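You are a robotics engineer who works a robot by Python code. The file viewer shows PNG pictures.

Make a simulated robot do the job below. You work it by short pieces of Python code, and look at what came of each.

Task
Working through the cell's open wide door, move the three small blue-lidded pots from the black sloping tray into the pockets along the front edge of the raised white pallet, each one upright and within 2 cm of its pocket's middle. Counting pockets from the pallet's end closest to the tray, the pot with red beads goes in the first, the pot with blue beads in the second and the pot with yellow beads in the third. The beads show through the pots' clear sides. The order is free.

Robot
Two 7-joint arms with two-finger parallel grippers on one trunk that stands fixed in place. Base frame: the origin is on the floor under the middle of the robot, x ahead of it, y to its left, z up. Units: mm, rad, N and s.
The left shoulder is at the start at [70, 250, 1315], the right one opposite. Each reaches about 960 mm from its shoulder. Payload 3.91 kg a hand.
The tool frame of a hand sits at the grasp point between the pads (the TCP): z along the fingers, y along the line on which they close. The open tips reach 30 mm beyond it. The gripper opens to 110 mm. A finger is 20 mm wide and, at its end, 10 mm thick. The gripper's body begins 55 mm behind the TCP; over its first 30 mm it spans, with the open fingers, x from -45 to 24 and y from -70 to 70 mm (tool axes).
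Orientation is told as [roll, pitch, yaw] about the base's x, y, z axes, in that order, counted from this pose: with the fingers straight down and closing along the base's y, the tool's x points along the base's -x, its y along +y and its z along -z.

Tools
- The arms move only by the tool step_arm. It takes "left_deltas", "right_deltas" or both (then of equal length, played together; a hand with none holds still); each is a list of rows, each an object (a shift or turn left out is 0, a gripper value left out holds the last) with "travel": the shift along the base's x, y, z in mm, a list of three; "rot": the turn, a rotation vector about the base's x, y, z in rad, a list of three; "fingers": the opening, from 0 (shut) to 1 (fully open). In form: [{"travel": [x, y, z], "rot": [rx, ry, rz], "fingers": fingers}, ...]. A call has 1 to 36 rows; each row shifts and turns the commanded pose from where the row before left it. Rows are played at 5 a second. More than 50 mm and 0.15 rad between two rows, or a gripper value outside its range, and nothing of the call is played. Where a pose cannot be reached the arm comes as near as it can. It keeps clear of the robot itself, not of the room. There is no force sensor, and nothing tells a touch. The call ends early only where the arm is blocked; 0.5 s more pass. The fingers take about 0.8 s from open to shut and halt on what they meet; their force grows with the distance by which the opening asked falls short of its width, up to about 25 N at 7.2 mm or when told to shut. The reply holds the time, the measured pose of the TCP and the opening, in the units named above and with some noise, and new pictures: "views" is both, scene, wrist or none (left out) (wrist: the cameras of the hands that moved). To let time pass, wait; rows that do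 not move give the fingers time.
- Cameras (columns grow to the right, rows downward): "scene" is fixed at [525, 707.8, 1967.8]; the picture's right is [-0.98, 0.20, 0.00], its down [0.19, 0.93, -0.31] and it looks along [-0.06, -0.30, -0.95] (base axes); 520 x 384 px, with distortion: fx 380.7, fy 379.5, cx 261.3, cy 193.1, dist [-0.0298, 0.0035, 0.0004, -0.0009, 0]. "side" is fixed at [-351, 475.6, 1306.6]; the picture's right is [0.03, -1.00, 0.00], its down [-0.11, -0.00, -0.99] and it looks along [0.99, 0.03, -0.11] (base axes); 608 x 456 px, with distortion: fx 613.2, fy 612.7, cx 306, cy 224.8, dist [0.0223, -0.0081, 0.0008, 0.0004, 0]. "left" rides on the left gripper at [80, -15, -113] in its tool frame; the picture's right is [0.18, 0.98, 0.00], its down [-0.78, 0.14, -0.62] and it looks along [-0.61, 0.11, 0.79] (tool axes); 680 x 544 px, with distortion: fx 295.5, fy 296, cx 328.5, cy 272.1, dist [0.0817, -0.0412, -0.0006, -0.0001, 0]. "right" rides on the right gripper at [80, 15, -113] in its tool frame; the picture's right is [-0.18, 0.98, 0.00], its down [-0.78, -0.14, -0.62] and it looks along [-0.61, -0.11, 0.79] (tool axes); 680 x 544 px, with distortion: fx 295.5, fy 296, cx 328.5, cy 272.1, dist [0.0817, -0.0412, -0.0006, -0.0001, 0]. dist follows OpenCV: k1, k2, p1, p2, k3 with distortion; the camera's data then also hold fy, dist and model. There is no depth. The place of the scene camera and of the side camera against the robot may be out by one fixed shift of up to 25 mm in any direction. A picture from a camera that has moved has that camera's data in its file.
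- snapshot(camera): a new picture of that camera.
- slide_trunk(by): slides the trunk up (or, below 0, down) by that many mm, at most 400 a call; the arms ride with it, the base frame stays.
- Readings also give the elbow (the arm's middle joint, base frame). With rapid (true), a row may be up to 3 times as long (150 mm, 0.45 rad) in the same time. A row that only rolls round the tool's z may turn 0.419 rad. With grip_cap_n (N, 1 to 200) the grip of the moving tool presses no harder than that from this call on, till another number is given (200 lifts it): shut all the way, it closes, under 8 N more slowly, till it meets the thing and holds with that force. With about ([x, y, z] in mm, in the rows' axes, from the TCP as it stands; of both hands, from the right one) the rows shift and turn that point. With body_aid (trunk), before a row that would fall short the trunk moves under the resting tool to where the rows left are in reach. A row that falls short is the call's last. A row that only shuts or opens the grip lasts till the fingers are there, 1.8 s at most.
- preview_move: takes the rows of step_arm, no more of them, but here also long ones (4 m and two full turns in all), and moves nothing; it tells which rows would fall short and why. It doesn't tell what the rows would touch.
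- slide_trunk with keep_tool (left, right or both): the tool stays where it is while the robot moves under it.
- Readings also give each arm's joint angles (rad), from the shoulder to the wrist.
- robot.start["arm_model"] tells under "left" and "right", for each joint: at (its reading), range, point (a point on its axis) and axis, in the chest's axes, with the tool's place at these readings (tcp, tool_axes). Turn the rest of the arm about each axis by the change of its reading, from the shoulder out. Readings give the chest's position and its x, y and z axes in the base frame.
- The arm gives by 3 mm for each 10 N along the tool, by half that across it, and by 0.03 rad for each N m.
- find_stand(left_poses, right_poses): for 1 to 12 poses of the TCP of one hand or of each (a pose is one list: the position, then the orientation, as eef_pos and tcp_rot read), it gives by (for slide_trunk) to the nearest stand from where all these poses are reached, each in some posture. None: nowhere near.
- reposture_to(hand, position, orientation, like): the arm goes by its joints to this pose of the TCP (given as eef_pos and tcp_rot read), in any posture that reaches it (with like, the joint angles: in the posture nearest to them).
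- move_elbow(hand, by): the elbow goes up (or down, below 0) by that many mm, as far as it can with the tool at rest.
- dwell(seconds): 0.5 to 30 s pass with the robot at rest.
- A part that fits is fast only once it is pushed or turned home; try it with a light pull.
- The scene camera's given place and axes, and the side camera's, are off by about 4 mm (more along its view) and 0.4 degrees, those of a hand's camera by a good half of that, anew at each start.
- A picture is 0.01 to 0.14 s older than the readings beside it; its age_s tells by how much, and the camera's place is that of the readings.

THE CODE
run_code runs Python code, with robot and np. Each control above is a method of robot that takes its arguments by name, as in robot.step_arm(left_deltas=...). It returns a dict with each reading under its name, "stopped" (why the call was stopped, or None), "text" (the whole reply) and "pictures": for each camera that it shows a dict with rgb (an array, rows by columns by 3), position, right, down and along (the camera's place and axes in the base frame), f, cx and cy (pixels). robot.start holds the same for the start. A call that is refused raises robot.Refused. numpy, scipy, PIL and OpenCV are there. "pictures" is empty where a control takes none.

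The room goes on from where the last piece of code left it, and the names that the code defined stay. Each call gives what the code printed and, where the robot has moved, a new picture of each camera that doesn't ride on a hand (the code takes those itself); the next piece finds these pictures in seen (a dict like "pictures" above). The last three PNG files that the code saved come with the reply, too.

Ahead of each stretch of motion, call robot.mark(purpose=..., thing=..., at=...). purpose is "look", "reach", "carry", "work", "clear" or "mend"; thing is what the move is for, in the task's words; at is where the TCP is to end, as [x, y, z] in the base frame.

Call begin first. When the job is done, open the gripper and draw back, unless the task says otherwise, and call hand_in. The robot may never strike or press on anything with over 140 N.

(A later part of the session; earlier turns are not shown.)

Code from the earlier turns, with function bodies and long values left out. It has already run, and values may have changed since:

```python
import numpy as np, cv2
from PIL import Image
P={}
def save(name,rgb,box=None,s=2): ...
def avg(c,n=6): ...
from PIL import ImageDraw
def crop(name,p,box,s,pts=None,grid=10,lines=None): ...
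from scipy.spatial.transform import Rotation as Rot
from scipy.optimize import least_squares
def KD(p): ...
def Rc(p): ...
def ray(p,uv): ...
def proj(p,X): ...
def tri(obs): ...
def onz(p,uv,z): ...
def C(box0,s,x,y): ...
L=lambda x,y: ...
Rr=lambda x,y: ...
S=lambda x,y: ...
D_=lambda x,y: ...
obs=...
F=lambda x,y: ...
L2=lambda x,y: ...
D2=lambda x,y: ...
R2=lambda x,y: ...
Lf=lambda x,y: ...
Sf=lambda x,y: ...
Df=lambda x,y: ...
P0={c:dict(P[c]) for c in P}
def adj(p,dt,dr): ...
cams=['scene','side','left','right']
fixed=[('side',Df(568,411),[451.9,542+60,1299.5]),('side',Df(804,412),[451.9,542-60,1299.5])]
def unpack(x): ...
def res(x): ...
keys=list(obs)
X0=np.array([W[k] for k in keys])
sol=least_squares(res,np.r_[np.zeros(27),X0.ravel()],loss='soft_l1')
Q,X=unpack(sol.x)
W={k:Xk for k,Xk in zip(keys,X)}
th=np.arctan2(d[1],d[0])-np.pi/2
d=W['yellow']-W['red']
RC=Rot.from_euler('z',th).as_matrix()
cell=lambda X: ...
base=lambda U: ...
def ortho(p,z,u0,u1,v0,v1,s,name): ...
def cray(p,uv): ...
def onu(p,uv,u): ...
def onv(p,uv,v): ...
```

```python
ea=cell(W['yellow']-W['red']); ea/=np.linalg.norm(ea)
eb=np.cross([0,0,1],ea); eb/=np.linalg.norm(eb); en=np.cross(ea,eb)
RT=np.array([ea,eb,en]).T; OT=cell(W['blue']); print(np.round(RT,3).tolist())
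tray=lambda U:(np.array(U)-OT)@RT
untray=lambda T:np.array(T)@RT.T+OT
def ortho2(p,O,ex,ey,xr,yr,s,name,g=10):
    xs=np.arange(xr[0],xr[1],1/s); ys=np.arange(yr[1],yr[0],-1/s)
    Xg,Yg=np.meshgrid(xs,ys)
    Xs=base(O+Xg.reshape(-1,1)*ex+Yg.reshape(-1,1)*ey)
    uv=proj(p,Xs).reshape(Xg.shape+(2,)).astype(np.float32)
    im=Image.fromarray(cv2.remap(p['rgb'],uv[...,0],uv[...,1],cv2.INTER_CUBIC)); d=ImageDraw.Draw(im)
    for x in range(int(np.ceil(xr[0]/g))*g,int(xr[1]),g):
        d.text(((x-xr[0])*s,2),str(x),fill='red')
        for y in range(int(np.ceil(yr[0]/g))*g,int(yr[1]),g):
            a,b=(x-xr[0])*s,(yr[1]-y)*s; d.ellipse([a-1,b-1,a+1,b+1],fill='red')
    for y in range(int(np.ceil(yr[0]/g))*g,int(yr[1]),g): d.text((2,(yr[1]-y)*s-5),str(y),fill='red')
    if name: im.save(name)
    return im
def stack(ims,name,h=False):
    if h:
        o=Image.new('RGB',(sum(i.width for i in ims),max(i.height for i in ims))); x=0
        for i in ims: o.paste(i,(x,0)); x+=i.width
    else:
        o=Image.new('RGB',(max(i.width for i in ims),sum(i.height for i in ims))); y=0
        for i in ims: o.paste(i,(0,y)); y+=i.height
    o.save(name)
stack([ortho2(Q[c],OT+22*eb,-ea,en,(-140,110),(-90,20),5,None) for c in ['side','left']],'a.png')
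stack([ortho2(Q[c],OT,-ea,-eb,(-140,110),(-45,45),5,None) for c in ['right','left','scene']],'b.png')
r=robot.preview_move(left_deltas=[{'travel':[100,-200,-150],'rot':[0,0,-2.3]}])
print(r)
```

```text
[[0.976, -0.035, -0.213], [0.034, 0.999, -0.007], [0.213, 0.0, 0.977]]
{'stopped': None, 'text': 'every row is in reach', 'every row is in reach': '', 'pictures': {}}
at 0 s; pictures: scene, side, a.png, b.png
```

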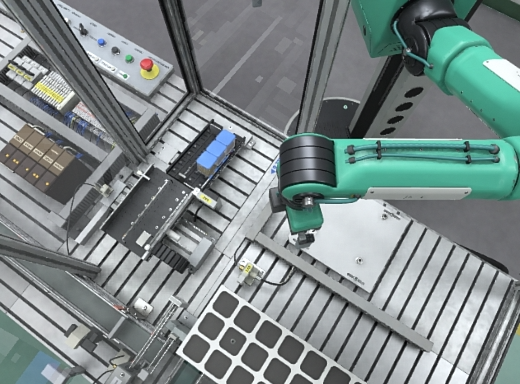

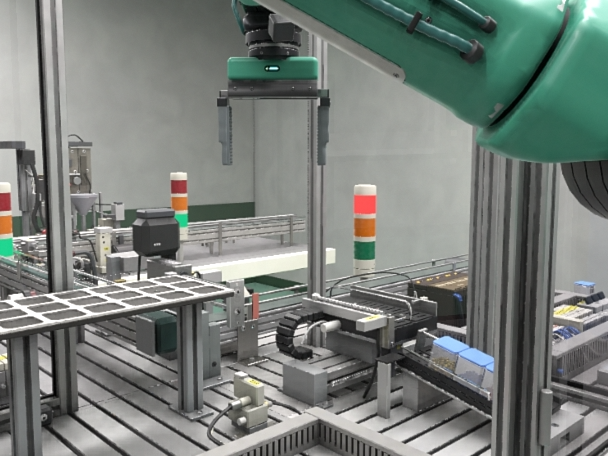

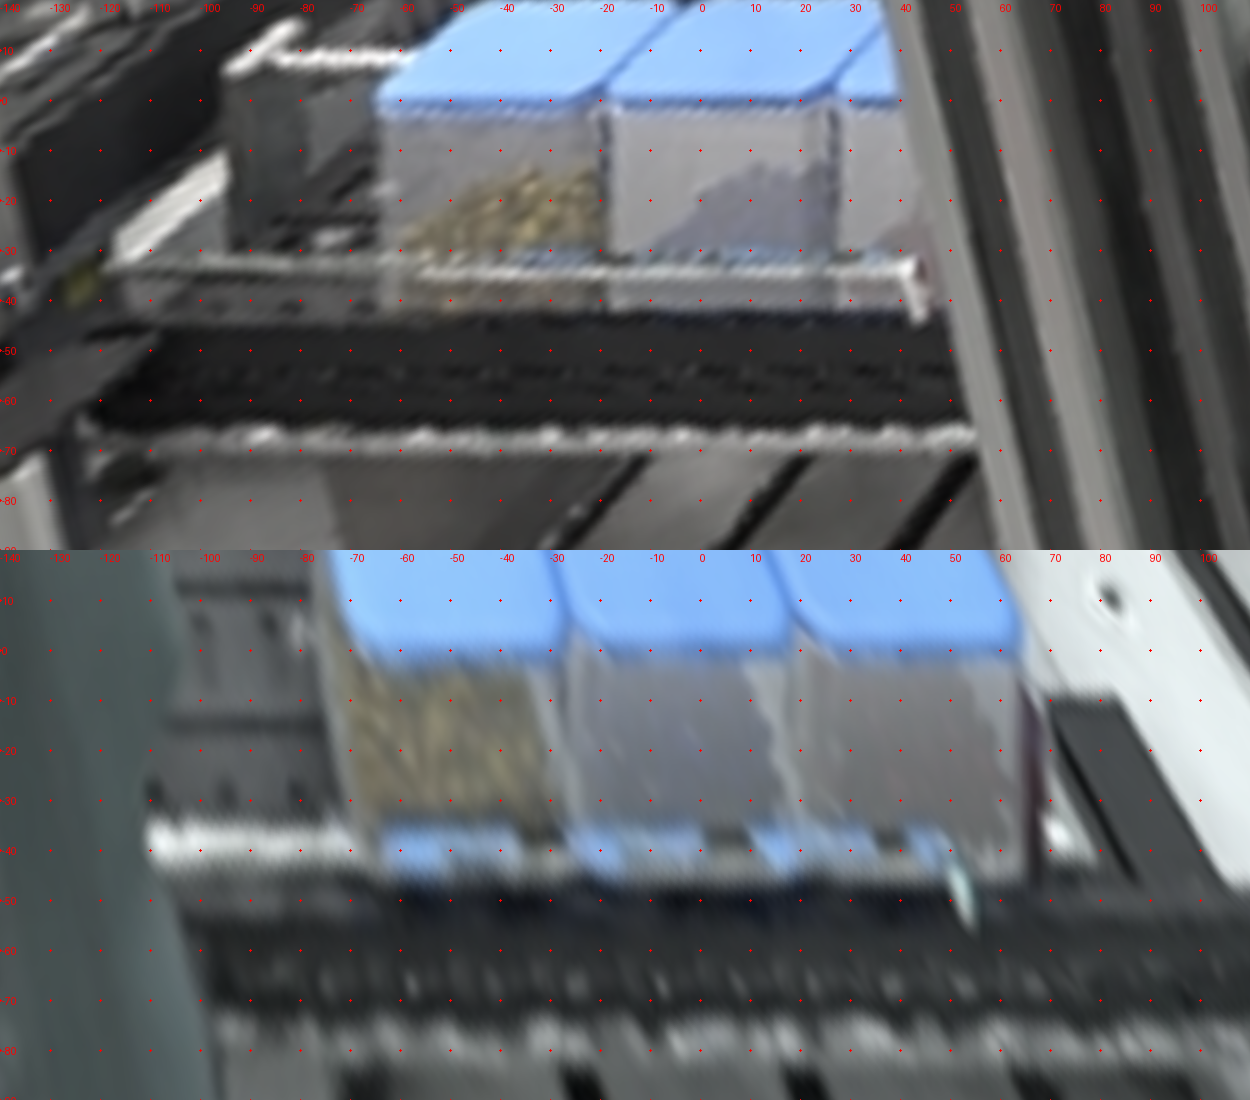

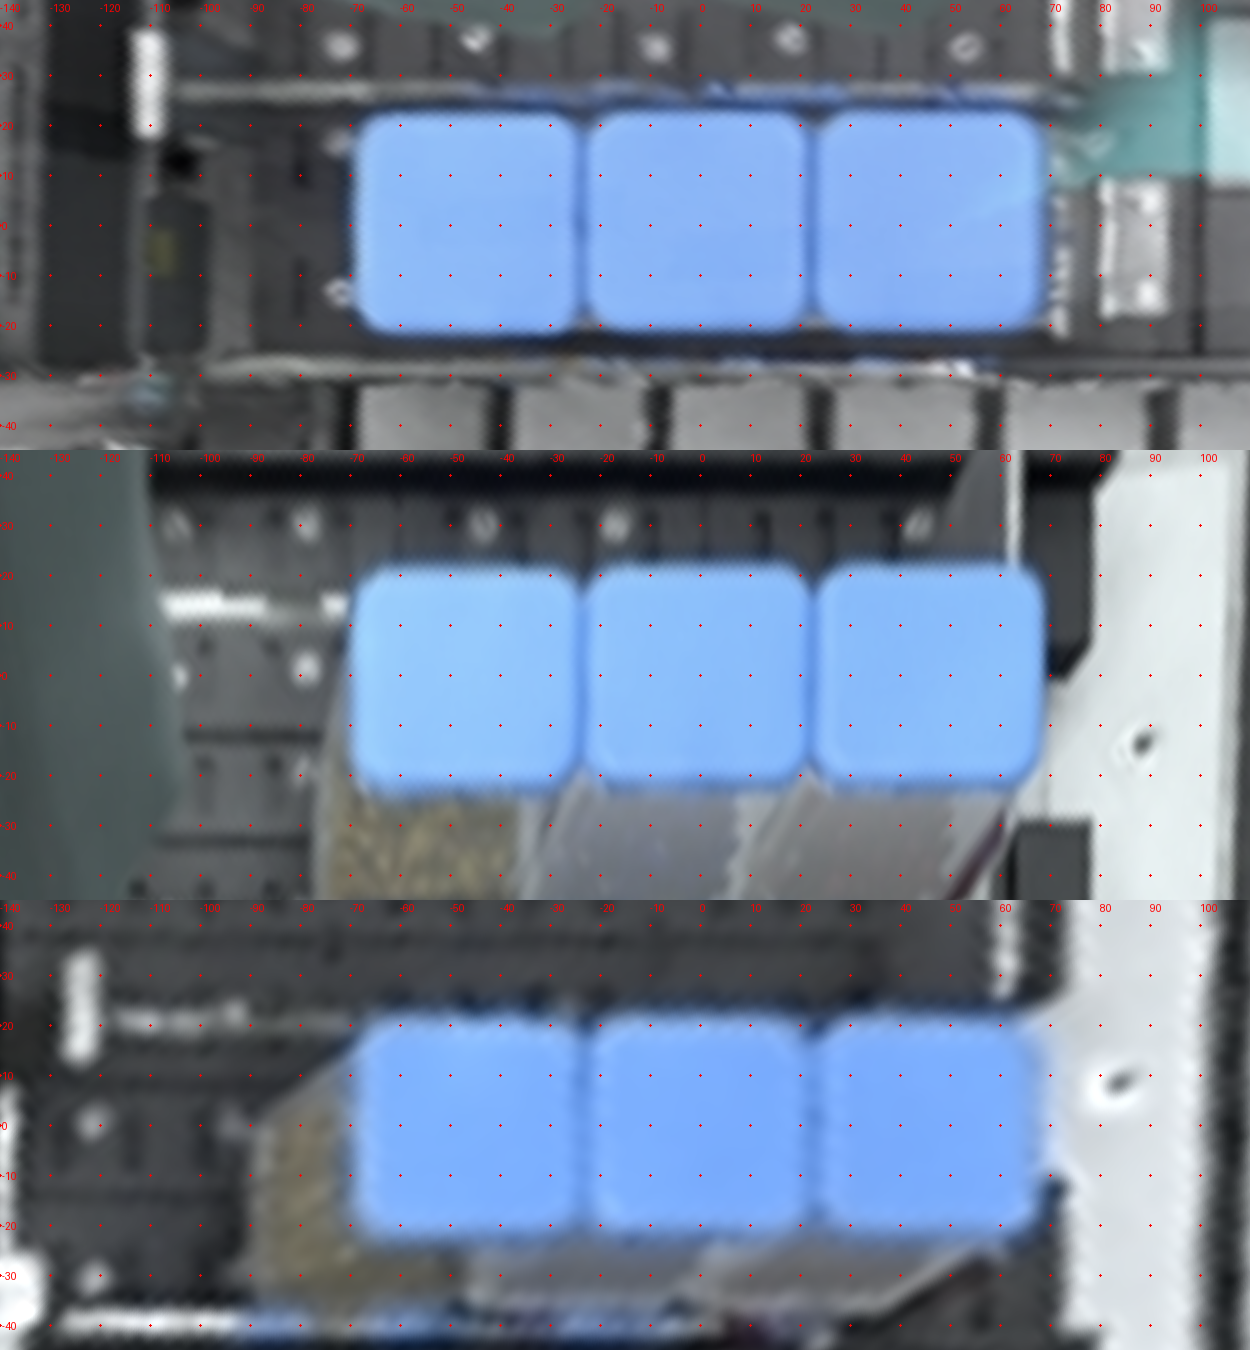

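```python
AM=robot.start['arm_model']['left']
q_at=np.array(AM['at']); qr=np.array(AM['range']); pts=np.array(AM['point'],float); axs=np.array(AM['axis'],float); axs/=np.linalg.norm(axs,axis=1)[:,None]
chest_p=np.array(robot.start['chest position']); chest_R=np.array(robot.start['chest axes']).T
def fk(q,cp=None):
    cp=chest_p if cp is None else cp
    R=np.eye(3); t=np.zeros(3); Ps=[]; As=[]
    for i in range(7):
        p=R@pts[i]+t; a=R@axs[i]; Ps.append(p); As.append(a)
        Ri=Rot.from_rotvec(a*(q[i]-q_at[i])).as_matrix(); R=Ri@R; t=Ri@(t-p)+p
    tcp=R@np.array(AM['tcp'])+t; Rt=R@np.array(AM['tool_axes']).T
    return np.array(Ps)@chest_R.T+cp,np.array(As)@chest_R.T,chest_R@tcp+cp,chest_R@Rt
R0=np.diag([-1.,1,-1])
def Rtool(rpy): return Rot.from_euler('xyz',rpy).as_matrix()@R0
def ik(q,p,R,cp=None,n=30):
    q=q.copy()
    for _ in range(n):
        Ps,As,t,Rt=fk(q,cp)
        e=np.r_[(p-t)/1000,Rot.from_matrix(R@Rt.T).as_rotvec()]
        J=np.vstack([np.cross(As,(t-Ps)/1000).T,As.T])
        q+=J.T@np.linalg.solve(J@J.T+1e-6*np.eye(6),e)
        if np.linalg.norm(e)<1e-5: break
    return q
def segd(a,b):
    # least horizontal distance from link a-b (cell axes) to the post + glass wall
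    s=np.linspace(0,1,40)[:,None]; X=a+(b-a)*s
    du=np.maximum(np.maximum(388-X[:,0],X[:,0]-432),0); dv=np.maximum(np.maximum(-72-X[:,1],X[:,1]+16),0)
    d1=np.hypot(du,dv)
    d2=np.hypot(np.maximum(np.abs(X[:,0]-407)-5,0),np.maximum(X[:,1]+60,0))
    return min(d1.min(),d2.min())
def clear(q,cp=None):
    Ps,As,t,Rt=fk(q,cp); c=cell(Ps)
    return dict(elbow=c[3].round(),wrist=c[5].round(),up=round(segd(c[1],c[3])),fore=round(segd(c[3],c[5])))
q0=np.array(robot.start['left_joint angles']); print(fk(q0)[2],clear(q0))
# grasp orientation: tool x up the slope, z into the lid
def Rgrasp(tilt):
    yaw=np.arctan2(ea[1],ea[0])
    Rr_=Rot.from_euler('z',yaw).as_matrix()@Rot.from_euler('y',-tilt).as_matrix()@np.diag([1.,-1,-1])
    return RC@Rr_
tilt=np.arcsin(ea[2])
Rg=Rgrasp(tilt); Rp=Rtool([0,0,th-np.pi/2])
from scipy.spatial.transform import Slerp
def sim(q,poses,n=12,show=True):
    for (p,R) in poses:
        _,_,t,Rt=fk(q); sl=Slerp([0,1],Rot.from_matrix([Rt,R]))
        for s in np.linspace(0,1,n+1)[1:]: q=ik(q,t+(p-t)*s,sl(s).as_matrix())
        if show: print(cell(p),np.round(q,2).tolist(),clear(q))
    return q
g=lambda k,h:(base(cell(W[k])+en*h),Rg)
pl=lambda k,h:(W[k]+[0,0,h],Rp)
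q=sim(q0,[g('yellow',120),g('yellow',16),g('yellow',120),pl('p31',110),pl('p31',66),pl('p31',110),g('blue',120),g('blue',16),g('blue',120),pl('p21',110),g('red',120),g('red',16),pl('p11',110)])
```

```text
[ 447.   538.3 1333. ] {'elbow': array([ 479.,  367., 1512.]), 'wrist': array([ 696.,   67., 1523.]), 'up': 216, 'fore': 262}
[ 598.  -231.9 1134.9] [-0.92, 2.54, 0.68, 1.87, 1.77, -1.06, -1.3] {'elbow': array([ 573.,   86., 1508.]), 'wrist': array([ 557., -233., 1321.]), 'up': 118, 'fore': 133}
[ 620.2 -231.2 1033.3] [-1.1, 2.57, 0.62, 1.79, 1.63, -0.91, -1.25] {'elbow': array([ 592.,   52., 1455.]), 'wrist': array([ 580., -233., 1219.]), 'up': 99, 'fore': 155}
[ 598.  -231.9 1134.9] [-0.92, 2.54, 0.68, 1.87, 1.77, -1.06, -1.3] {'elbow': array([ 573.,   85., 1509.]), 'wrist': array([ 557., -233., 1321.]), 'up': 118, 'fore': 133}
[ 903.5  149.1 1208.3] [-0.68, 1.99, 0.38, 1.06, 2.02, -1.44, -1.11] {'elbow': array([ 566.,  298., 1436.]), 'wrist': array([ 904.,  149., 1398.]), 'up': 201, 'fore': 341}
[ 903.5  149.1 1164.3] [-0.75, 1.97, 0.38, 1.09, 2.03, -1.36, -1.1] {'elbow': array([ 571.,  298., 1422.]), 'wrist': array([ 904.,  149., 1354.]), 'up': 201, 'fore': 343}
[ 903.5  149.1 1208.3] [-0.68, 1.99, 0.38, 1.06, 2.02, -1.44, -1.11] {'elbow': array([ 566.,  298., 1436.]), 'wrist': array([ 904.,  149., 1398.]), 'up': 201, 'fore': 341}
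[ 553.2 -233.9 1125.5] [-0.91, 2.59, 0.69, 1.96, 1.74, -1.03, -1.17] {'elbow': array([ 567.,   69., 1516.]), 'wrist': array([ 513., -235., 1311.]), 'up': 106, 'fore': 101}
[ 575.4 -233.1 1023.9] [-1.1, 2.62, 0.62, 1.88, 1.58, -0.89, -1.1] {'elbow': array([ 586.,   33., 1460.]), 'wrist': array([ 535., -235., 1209.]), 'up': 86, 'fore': 123}
[ 553.2 -233.9 1125.5] [-0.91, 2.59, 0.69, 1.96, 1.74, -1.03, -1.17] {'elbow': array([ 566.,   69., 1516.]), 'wrist': array([ 513., -235., 1311.]), 'up': 106, 'fore': 101}
[ 903.5   92.7 1208. ] [-0.77, 2.08, 0.42, 1.06, 2.09, -1.41, -1.04] {'elbow': array([ 578.,  262., 1448.]), 'wrist': array([ 904.,   93., 1398.]), 'up': 192, 'fore': 314}
[ 508.4 -235.1 1115.3] [-0.91, 2.65, 0.7, 2.04, 1.72, -1.01, -1.03] {'elbow': array([ 558.,   46., 1523.]), 'wrist': array([ 468., -236., 1301.]), 'up': 90, 'fore': 56}
[ 530.5 -234.3 1013.7] [-1.11, 2.69, 0.61, 1.95, 1.52, -0.87, -0.94] {'elbow': array([ 577.,    8., 1464.]), 'wrist': array([ 490., -236., 1199.]), 'up': 70, 'fore': 78}
[ 903.5   36.6 1208.1] [-0.86, 2.18, 0.47, 1.03, 2.15, -1.39, -0.99] {'elbow': array([ 588.,  222., 1455.]), 'wrist': array([ 904.,   37., 1398.]), 'up': 180, 'fore': 285}
at 0 s; pictures: none, as the robot has not moved
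```

```python
def ikb(q,p,R,cp,w=1.0):
    # bounded IK that stays near q and away from the limits
    mid=qr.mean(1); half=(qr[:,1]-qr[:,0])/2
    def f(x):
        _,_,t,Rt=fk(x,cp)
        m=np.minimum(x-qr[:,0],qr[:,1]-x)
        return np.r_[(p-t),300*Rot.from_matrix(R@Rt.T).as_rotvec(),0.3*(x-q),w*3*np.maximum(0.3-m,0)]
    s=least_squares(f,np.clip(q,qr[:,0]+1e-3,qr[:,1]-1e-3),bounds=(qr[:,0],qr[:,1]))
    return s.x,np.linalg.norm(s.fun[:6])
for dz in [0,-80,-130,-180,-230]:
    cp=chest_p+[0,0,dz]; print('dz',dz)
    for nm,(p,R) in {'Y':g('yellow',16),'R tilt':g('red',16),'R vert':(W['red']+[0,0,16],Rgrasp(0)),'R up':(W['red']+[0,0,100],Rgrasp(0)),'p1':pl('p11',66),'p1 up':pl('p11',120),'p3 up':pl('p31',120)}.items():
        x,e=ikb(np.array([-0.8,2.3,.5,1.6,1.8,-1.2,-1.2]),p,R,cp)
        print('  ',nm,round(e,1),np.round(x,2).tolist(),round(np.minimum(x-qr[:,0],qr[:,1]-x).min(),2),clear(x,cp))
```

```text
dz 0
   Y 0.0 [-1.13, 2.54, 0.67, 1.79, 1.6, -0.95, -1.25] 0.02 {'elbow': array([ 598.,   61., 1444.]), 'wrist': array([ 580., -233., 1219.]), 'up': 105, 'fore': 157}
   R tilt 15.9 [-1.15, 2.57, 0.72, 1.99, 1.46, -0.97, -0.97] 0.0 {'elbow': array([ 597.,   49., 1441.]), 'wrist': array([ 496., -221., 1209.]), 'up': 98, 'fore': 84}
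   R vert 3.7 [-1.15, 2.57, 0.69, 1.88, 1.77, -0.87, -1.25] 0.0 {'elbow': array([ 597.,   49., 1441.]), 'wrist': array([ 535., -231., 1206.]), 'up': 98, 'fore': 123}
   R up 0.0 [-1.04, 2.5, 0.79, 1.91, 1.87, -1.04, -1.3] 0.06 {'elbow': array([ 591.,   83., 1471.]), 'wrist': array([ 534., -234., 1288.]), 'up': 118, 'fore': 122}
   p1 0.0 [-0.88, 2.24, 0.29, 1.05, 2.31, -1.24, -1.04] 0.27 {'elbow': array([ 590.,  203., 1461.]), 'wrist': array([ 904.,   37., 1354.]), 'up': 174, 'fore': 270}
   p1 up 0.0 [-0.85, 2.18, 0.48, 1.02, 2.14, -1.41, -0.99] 0.3 {'elbow': array([ 587.,  223., 1457.]), 'wrist': array([ 904.,   37., 1408.]), 'up': 180, 'fore': 285}
   p3 up 0.0 [-0.69, 1.98, 0.44, 1.06, 1.98, -1.48, -1.1] 0.46 {'elbow': array([ 566.,  301., 1432.]), 'wrist': array([ 904.,  149., 1408.]), 'up': 202, 'fore': 344}
dz -80
   Y 0.0 [-1.02, 2.48, 0.76, 1.82, 1.68, -1.11, -1.33] 0.09 {'elbow': array([ 592.,   95., 1392.]), 'wrist': array([ 580., -233., 1219.]), 'up': 125, 'fore': 154}
   R tilt 0.0 [-1.06, 2.54, 0.82, 2.0, 1.6, -1.12, -1.05] 0.02 {'elbow': array([ 589.,   66., 1389.]), 'wrist': array([ 490., -236., 1199.]), 'up': 107, 'fore': 78}
   R vert 0.0 [-1.04, 2.51, 0.78, 1.91, 1.86, -1.03, -1.3] 0.06 {'elbow': array([ 592.,   81., 1389.]), 'wrist': array([ 534., -234., 1204.]), 'up': 117, 'fore': 122}
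   R up 0.0 [-0.96, 2.45, 0.91, 1.91, 1.95, -1.22, -1.33] 0.12 {'elbow': array([ 586.,  112., 1409.]), 'wrist': array([ 534., -234., 1288.]), 'up': 135, 'fore': 122}
   p1 0.0 [-0.84, 2.18, 0.54, 1.0, 2.11, -1.47, -0.99] 0.31 {'elbow': array([ 585.,  225., 1380.]), 'wrist': array([ 904.,   37., 1354.]), 'up': 181, 'fore': 285}
   p1 up 0.0 [-0.79, 2.21, 0.55, 0.93, 2.12, -1.57, -1.02] 0.35 {'elbow': array([ 580.,  217., 1397.]), 'wrist': array([ 904.,   37., 1408.]), 'up': 179, 'fore': 276}
   p3 up 0.0 [-0.62, 2.04, 0.46, 0.97, 2.0, -1.62, -1.13] 0.38 {'elbow': array([ 562.,  289., 1381.]), 'wrist': array([ 904.,  149., 1408.]), 'up': 200, 'fore': 331}
dz -130
   Y 0.0 [-0.97, 2.44, 0.83, 1.81, 1.73, -1.21, -1.37] 0.12 {'elbow': array([ 588.,  113., 1353.]), 'wrist': array([ 580., -233., 1219.]), 'up': 135, 'fore': 152}
   R tilt 0.0 [-1.0, 2.5, 0.89, 2.0, 1.67, -1.21, -1.11] 0.06 {'elbow': array([ 586.,   87., 1354.]), 'wrist': array([ 490., -236., 1199.]), 'up': 120, 'fore': 78}
   R vert 0.0 [-0.99, 2.47, 0.85, 1.92, 1.92, -1.14, -1.32] 0.1 {'elbow': array([ 588.,  101., 1352.]), 'wrist': array([ 534., -234., 1204.]), 'up': 128, 'fore': 122}
   R up 0.0 [-0.92, 2.42, 1.0, 1.88, 2.0, -1.34, -1.35] 0.14 {'elbow': array([ 582.,  125., 1366.]), 'wrist': array([ 534., -234., 1288.]), 'up': 142, 'fore': 122}
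   p1 0.0 [-0.8, 2.21, 0.55, 0.94, 2.12, -1.56, -1.01] 0.36 {'elbow': array([ 580.,  218., 1346.]), 'wrist': array([ 904.,   37., 1354.]), 'up': 179, 'fore': 277}
   p1 up 0.0 [-0.77, 2.26, 0.58, 0.84, 2.13, -1.67, -1.05] 0.31 {'elbow': array([ 576.,  204., 1362.]), 'wrist': array([ 904.,   37., 1408.]), 'up': 175, 'fore': 263}
   p3 up 0.0 [-0.6, 2.1, 0.48, 0.87, 2.02, -1.71, -1.17] 0.3 {'elbow': array([ 560.,  274., 1349.]), 'wrist': array([ 904.,  149., 1408.]), 'up': 197, 'fore': 317}
dz -180
   Y 0.0 [-0.93, 2.42, 0.92, 1.79, 1.78, -1.33, -1.41] 0.15 {'elbow': array([ 585.,  126., 1311.]), 'wrist': array([ 580., -233., 1219.]), 'up': 143, 'fore': 150}
   R tilt 0.0 [-0.95, 2.47, 0.97, 1.99, 1.74, -1.32, -1.16] 0.1 {'elbow': array([ 583.,  104., 1314.]), 'wrist': array([ 490., -236., 1199.]), 'up': 130, 'fore': 78}
   R vert 0.0 [-0.94, 2.44, 0.94, 1.9, 1.97, -1.26, -1.34] 0.13 {'elbow': array([ 585.,  117., 1311.]), 'wrist': array([ 534., -234., 1204.]), 'up': 137, 'fore': 122}
   R up 0.0 [-0.9, 2.41, 1.09, 1.84, 2.04, -1.46, -1.36] 0.15 {'elbow': array([ 580.,  132., 1321.]), 'wrist': array([ 534., -234., 1288.]), 'up': 146, 'fore': 121}
   p1 0.0 [-0.77, 2.26, 0.57, 0.84, 2.13, -1.66, -1.05] 0.31 {'elbow': array([ 576.,  205., 1311.]), 'wrist': array([ 904.,   37., 1354.]), 'up': 175, 'fore': 264}
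   p1 up 0.0 [-0.77, 2.33, 0.59, 0.7, 2.15, -1.76, -1.11] 0.24 {'elbow': array([ 573.,  182., 1327.]), 'wrist': array([ 904.,   37., 1408.]), 'up': 167, 'fore': 243}
   p3 up 0.0 [-0.57, 2.24, 0.26, 0.75, 2.24, -1.72, -1.28] 0.28 {'elbow': array([ 551.,  239., 1339.]), 'wrist': array([ 904.,  149., 1408.]), 'up': 189, 'fore': 282}
dz -230
   Y 0.0 [-0.91, 2.4, 1.01, 1.76, 1.81, -1.44, -1.45] 0.16 {'elbow': array([ 582.,  135., 1266.]), 'wrist': array([ 580., -233., 1219.]), 'up': 147, 'fore': 149}
   R tilt 0.0 [-0.92, 2.45, 1.07, 1.96, 1.8, -1.43, -1.2] 0.12 {'elbow': array([ 580.,  117., 1271.]), 'wrist': array([ 490., -236., 1199.]), 'up': 137, 'fore': 78}
   R vert 0.0 [-0.91, 2.42, 1.03, 1.87, 2.01, -1.38, -1.36] 0.15 {'elbow': array([ 582.,  128., 1268.]), 'wrist': array([ 534., -234., 1204.]), 'up': 144, 'fore': 122}
   R up 0.0 [-0.89, 2.41, 1.19, 1.78, 2.08, -1.58, -1.37] 0.15 {'elbow': array([ 577.,  134., 1277.]), 'wrist': array([ 534., -234., 1288.]), 'up': 146, 'fore': 120}
   p1 0.0 [-0.77, 2.32, 0.59, 0.71, 2.14, -1.76, -1.1] 0.25 {'elbow': array([ 573.,  184., 1275.]), 'wrist': array([ 904.,   37., 1354.]), 'up': 168, 'fore': 245}
   p1 up 0.0 [-0.8, 2.42, 0.56, 0.49, 2.2, -1.87, -1.21] 0.14 {'elbow': array([ 570.,  144., 1288.]), 'wrist': array([ 903.,   37., 1408.]), 'up': 151, 'fore': 211}
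   p3 up 0.0 [-0.62, 2.33, 0.23, 0.55, 2.33, -1.83, -1.37] 0.18 {'elbow': array([ 553.,  204., 1302.]), 'wrist': array([ 904.,  149., 1408.]), 'up': 177, 'fore': 251}
at 0 s; pictures: none, as the robot has not moved
```

```python
ST={}
def upd(r):
    ST['p']=np.array(r['left_eef_pos'],float); ST['R']=Rtool(r['left_tcp_rot']); ST['w']=r['left_grip_width']; ST['q']=np.array(r['left_joint angles']); ST['cp']=np.array(r['chest position']); ST['r']=r
    return r
def show(r):
    print('stopped',r['stopped'],'t',r['clock'],'cell',cell(r['left_eef_pos']),'rot',r['left_tcp_rot'],'w',r['left_grip_width'],'q',r['left_joint angles'],'elbow',cell(r['left_elbow']),'chest',r['chest position'],clear(ST['q'],ST['cp']))
def rows_from(p0,Rs,path,fing=None):
    rows=[]; p,R=p0,Rs
    for i,(pn,Rn) in enumerate(path):
        row={'travel':(pn-p).tolist(),'rot':Rot.from_matrix(Rn@R.T).as_rotvec().tolist()}
        if fing is not None and fing[i] is not None: row['fingers']=float(fing[i])
        rows.append(row); p,R=pn,Rn
    return rows
def ease(n,a=0.25,b=0.25):
    t=(np.arange(n)+0.5)/n; v=np.minimum(1,np.minimum((t+0.02)/max(a,1e-6),(1.02-t)/max(b,1e-6))); s=np.cumsum(v); return s/s[-1]
def bez(Pk,s):
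    Pk=[np.array(x,float) for x in Pk]
    while len(Pk)>1: Pk=[a+(b-a)*s for a,b in zip(Pk[:-1],Pk[1:])]
    return Pk[0]
def slerp(Ra,Rb,s): return Rot.from_rotvec(Rot.from_matrix(Rb@Ra.T).as_rotvec()*s).as_matrix()@Ra
def chk(rows): return len(rows),round(max(np.linalg.norm(x['travel']) for x in rows),1),round(max(np.linalg.norm(x['rot']) for x in rows),3)
pre=W['yellow']+base(en*16)+[0,0,70]
robot.mark(purpose='reach',thing='pot with yellow beads',at=pre.tolist())
r=upd(robot.slide_trunk(by=-140)); show(r)
print(r['right_eef_pos'])
p0,Rs=ST['p'],ST['R']
ss=ease(20,0.15,0.2)
path=[(bez([p0,np.r_[pre[:2],p0[2]-10],pre],s),slerp(Rs,Rg,s)) for s in ss]
rows=rows_from(p0,Rs,path,[1-0.38*s for s in ss]); print(chk(rows))
pv=robot.preview_move(left_deltas=rows); print(pv['text'])
q=ST['q']
for p,R in path[1::3]:
    q,e=ikb(q,p,R,ST['cp'],0.3); print(cell(p),round(e,1),np.round(q,2).tolist(),clear(q,ST['cp']))
```

```text
stopped None t 2.2 cell [ 702.1   65.  1190.9] rot [-0.001, 0.0, 0.002] w 110.0 q [0.04, 2.08, 0.068, 1.772, 2.091, -1.569, 0.208] elbow [ 481.7  367.  1370.3] chest [3.5, 1.8, 1175.9] {'elbow': array([ 480.,  366., 1373.]), 'wrist': array([ 697.,   66., 1383.]), 'up': 216, 'fore': 263}
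[423.8, 15.1, 1211.8]
(20, np.float64(31.6), np.float64(0.135))
every row is in reach
[ 693.5   33.9 1189.6] 0.0 [-0.08, 2.13, 0.16, 1.77, 2.11, -1.53, 0.13] {'elbow': array([ 490.,  342., 1387.]), 'wrist': array([ 692.,   32., 1380.]), 'up': 214, 'fore': 244}
[ 669.4  -53.5 1183. ] 0.0 [-0.32, 2.27, 0.37, 1.78, 2.16, -1.44, -0.11] {'elbow': array([ 509.,  271., 1419.]), 'wrist': array([ 663.,  -63., 1373.]), 'up': 202, 'fore': 190}
[ 649.8 -124.1 1172.2] 0.0 [-0.54, 2.33, 0.62, 1.76, 2.09, -1.46, -0.35] {'elbow': array([ 537.,  216., 1411.]), 'wrist': array([ 635., -137., 1361.]), 'up': 183, 'fore': 164}
[ 635.2 -177.  1157.3] 0.0 [-0.73, 2.36, 0.84, 1.74, 1.99, -1.49, -0.61] {'elbow': array([ 563.,  174., 1387.]), 'wrist': array([ 612., -191., 1345.]), 'up': 165, 'fore': 155}
[ 625.5 -212.  1138.4] 0.0 [-0.87, 2.39, 0.99, 1.73, 1.88, -1.51, -0.92] {'elbow': array([ 579.,  145., 1363.]), 'wrist': array([ 594., -223., 1325.]), 'up': 152, 'fore': 153}
[ 620.7 -229.1 1115.6] 0.0 [-0.92, 2.4, 1.0, 1.75, 1.81, -1.45, -1.26] {'elbow': array([ 584.,  133., 1354.]), 'wrist': array([ 582., -234., 1302.]), 'up': 146, 'fore': 151}
[ 620.2 -231.2 1103.3] 0.0 [-0.93, 2.4, 0.99, 1.77, 1.79, -1.4, -1.43] {'elbow': array([ 585.,  133., 1352.]), 'wrist': array([ 580., -233., 1289.]), 'up': 146, 'fore': 150}
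at 2 s; pictures: scene, side
```

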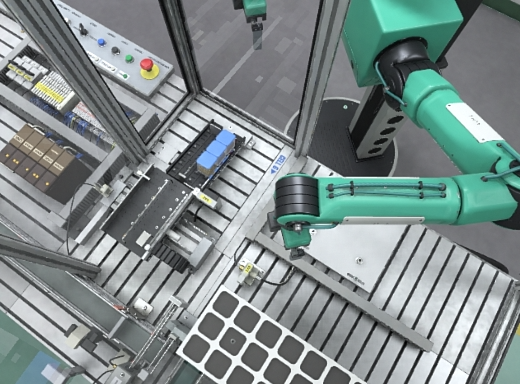

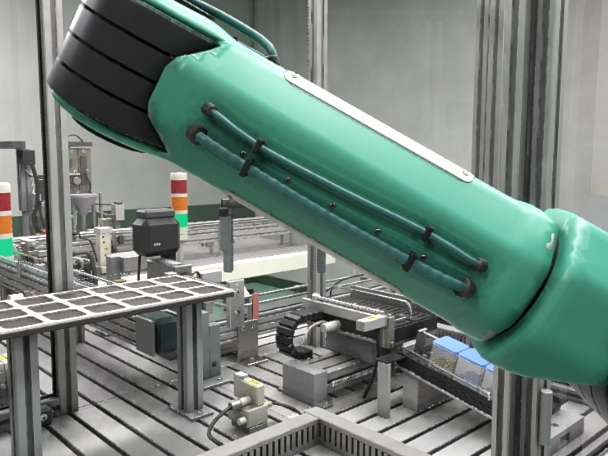

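```python
V={'l0':P0['left'],'r0':P0['right']}
V['l1']=avg('left',4); V['r1']=avg('right',4); V['s1']=avg('scene',4); ST1=dict(ST)
r=upd(robot.step_arm(left_deltas=rows)); show(r)
CMD=[path[-1][0].copy(),path[-1][1].copy()]
print('err',ST['p']-CMD[0],Rot.from_matrix(ST['R']@CMD[1].T).as_rotvec()*1000)
V['l2']=avg('left',4); V['d2']=avg('side',4); V['s2']=avg('scene',4); ST2=dict(ST)
crop('a.png',V['l1'],(0,0,680,400),2,grid=50)
crop('b.png',V['l2'],(0,0,680,400),2,grid=50)
```

```text
stopped None t 7.3 cell [ 618.1 -230.6 1102.4] rot [0.002, 0.22, -2.323] w 68.8 q [-0.822, 2.45, 0.848, 1.799, 1.857, -1.314, -1.436] elbow [ 568.1  133.1 1384.3] chest [3.4, 1.7, 1174.6] {'elbow': array([ 568.,  130., 1381.]), 'wrist': array([ 572., -229., 1290.]), 'up': 145, 'fore': 138}
err [-1.8 -1.  -0.9] [ 2.3 -4.8  0.1]
at 7 s; pictures: scene, side, a.png, b.png
```

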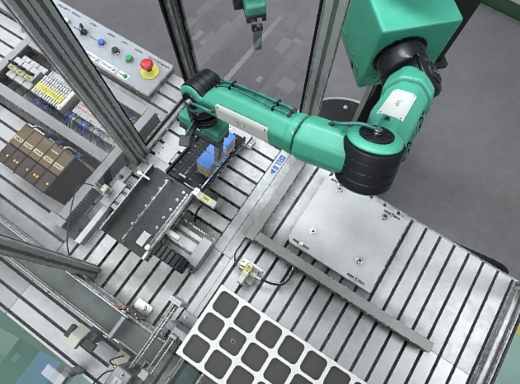

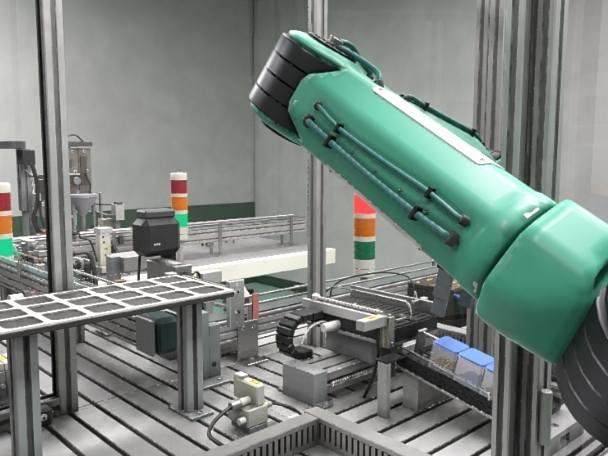

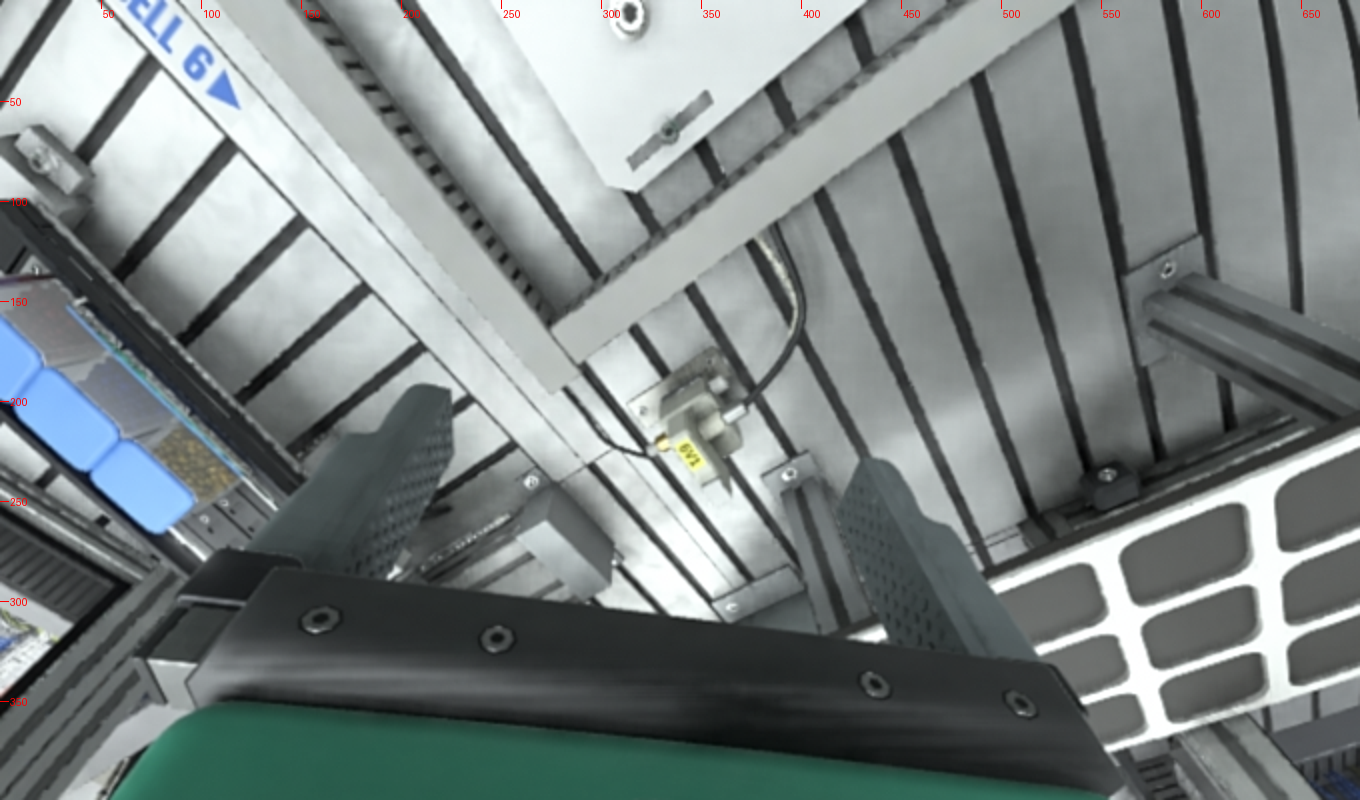

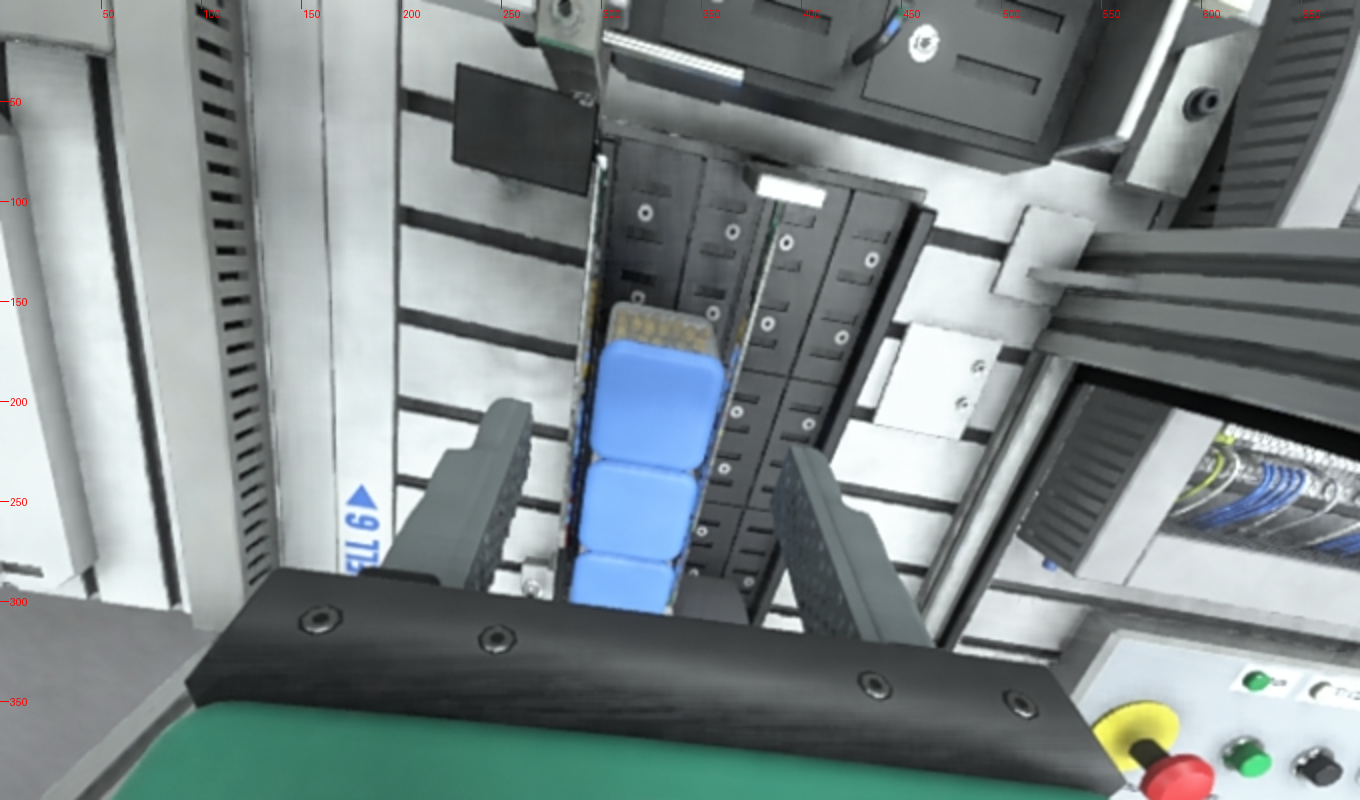

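```python
crop('a.png',V['l2'],(220,130,440,320),6)
crop('b.png',V['d2'],(400,260,520,420),8)
crop('c.png',V['l1'],(0,120,140,280),8)
```

```text
at 7 s; pictures: a.png, b.png, c.png
```

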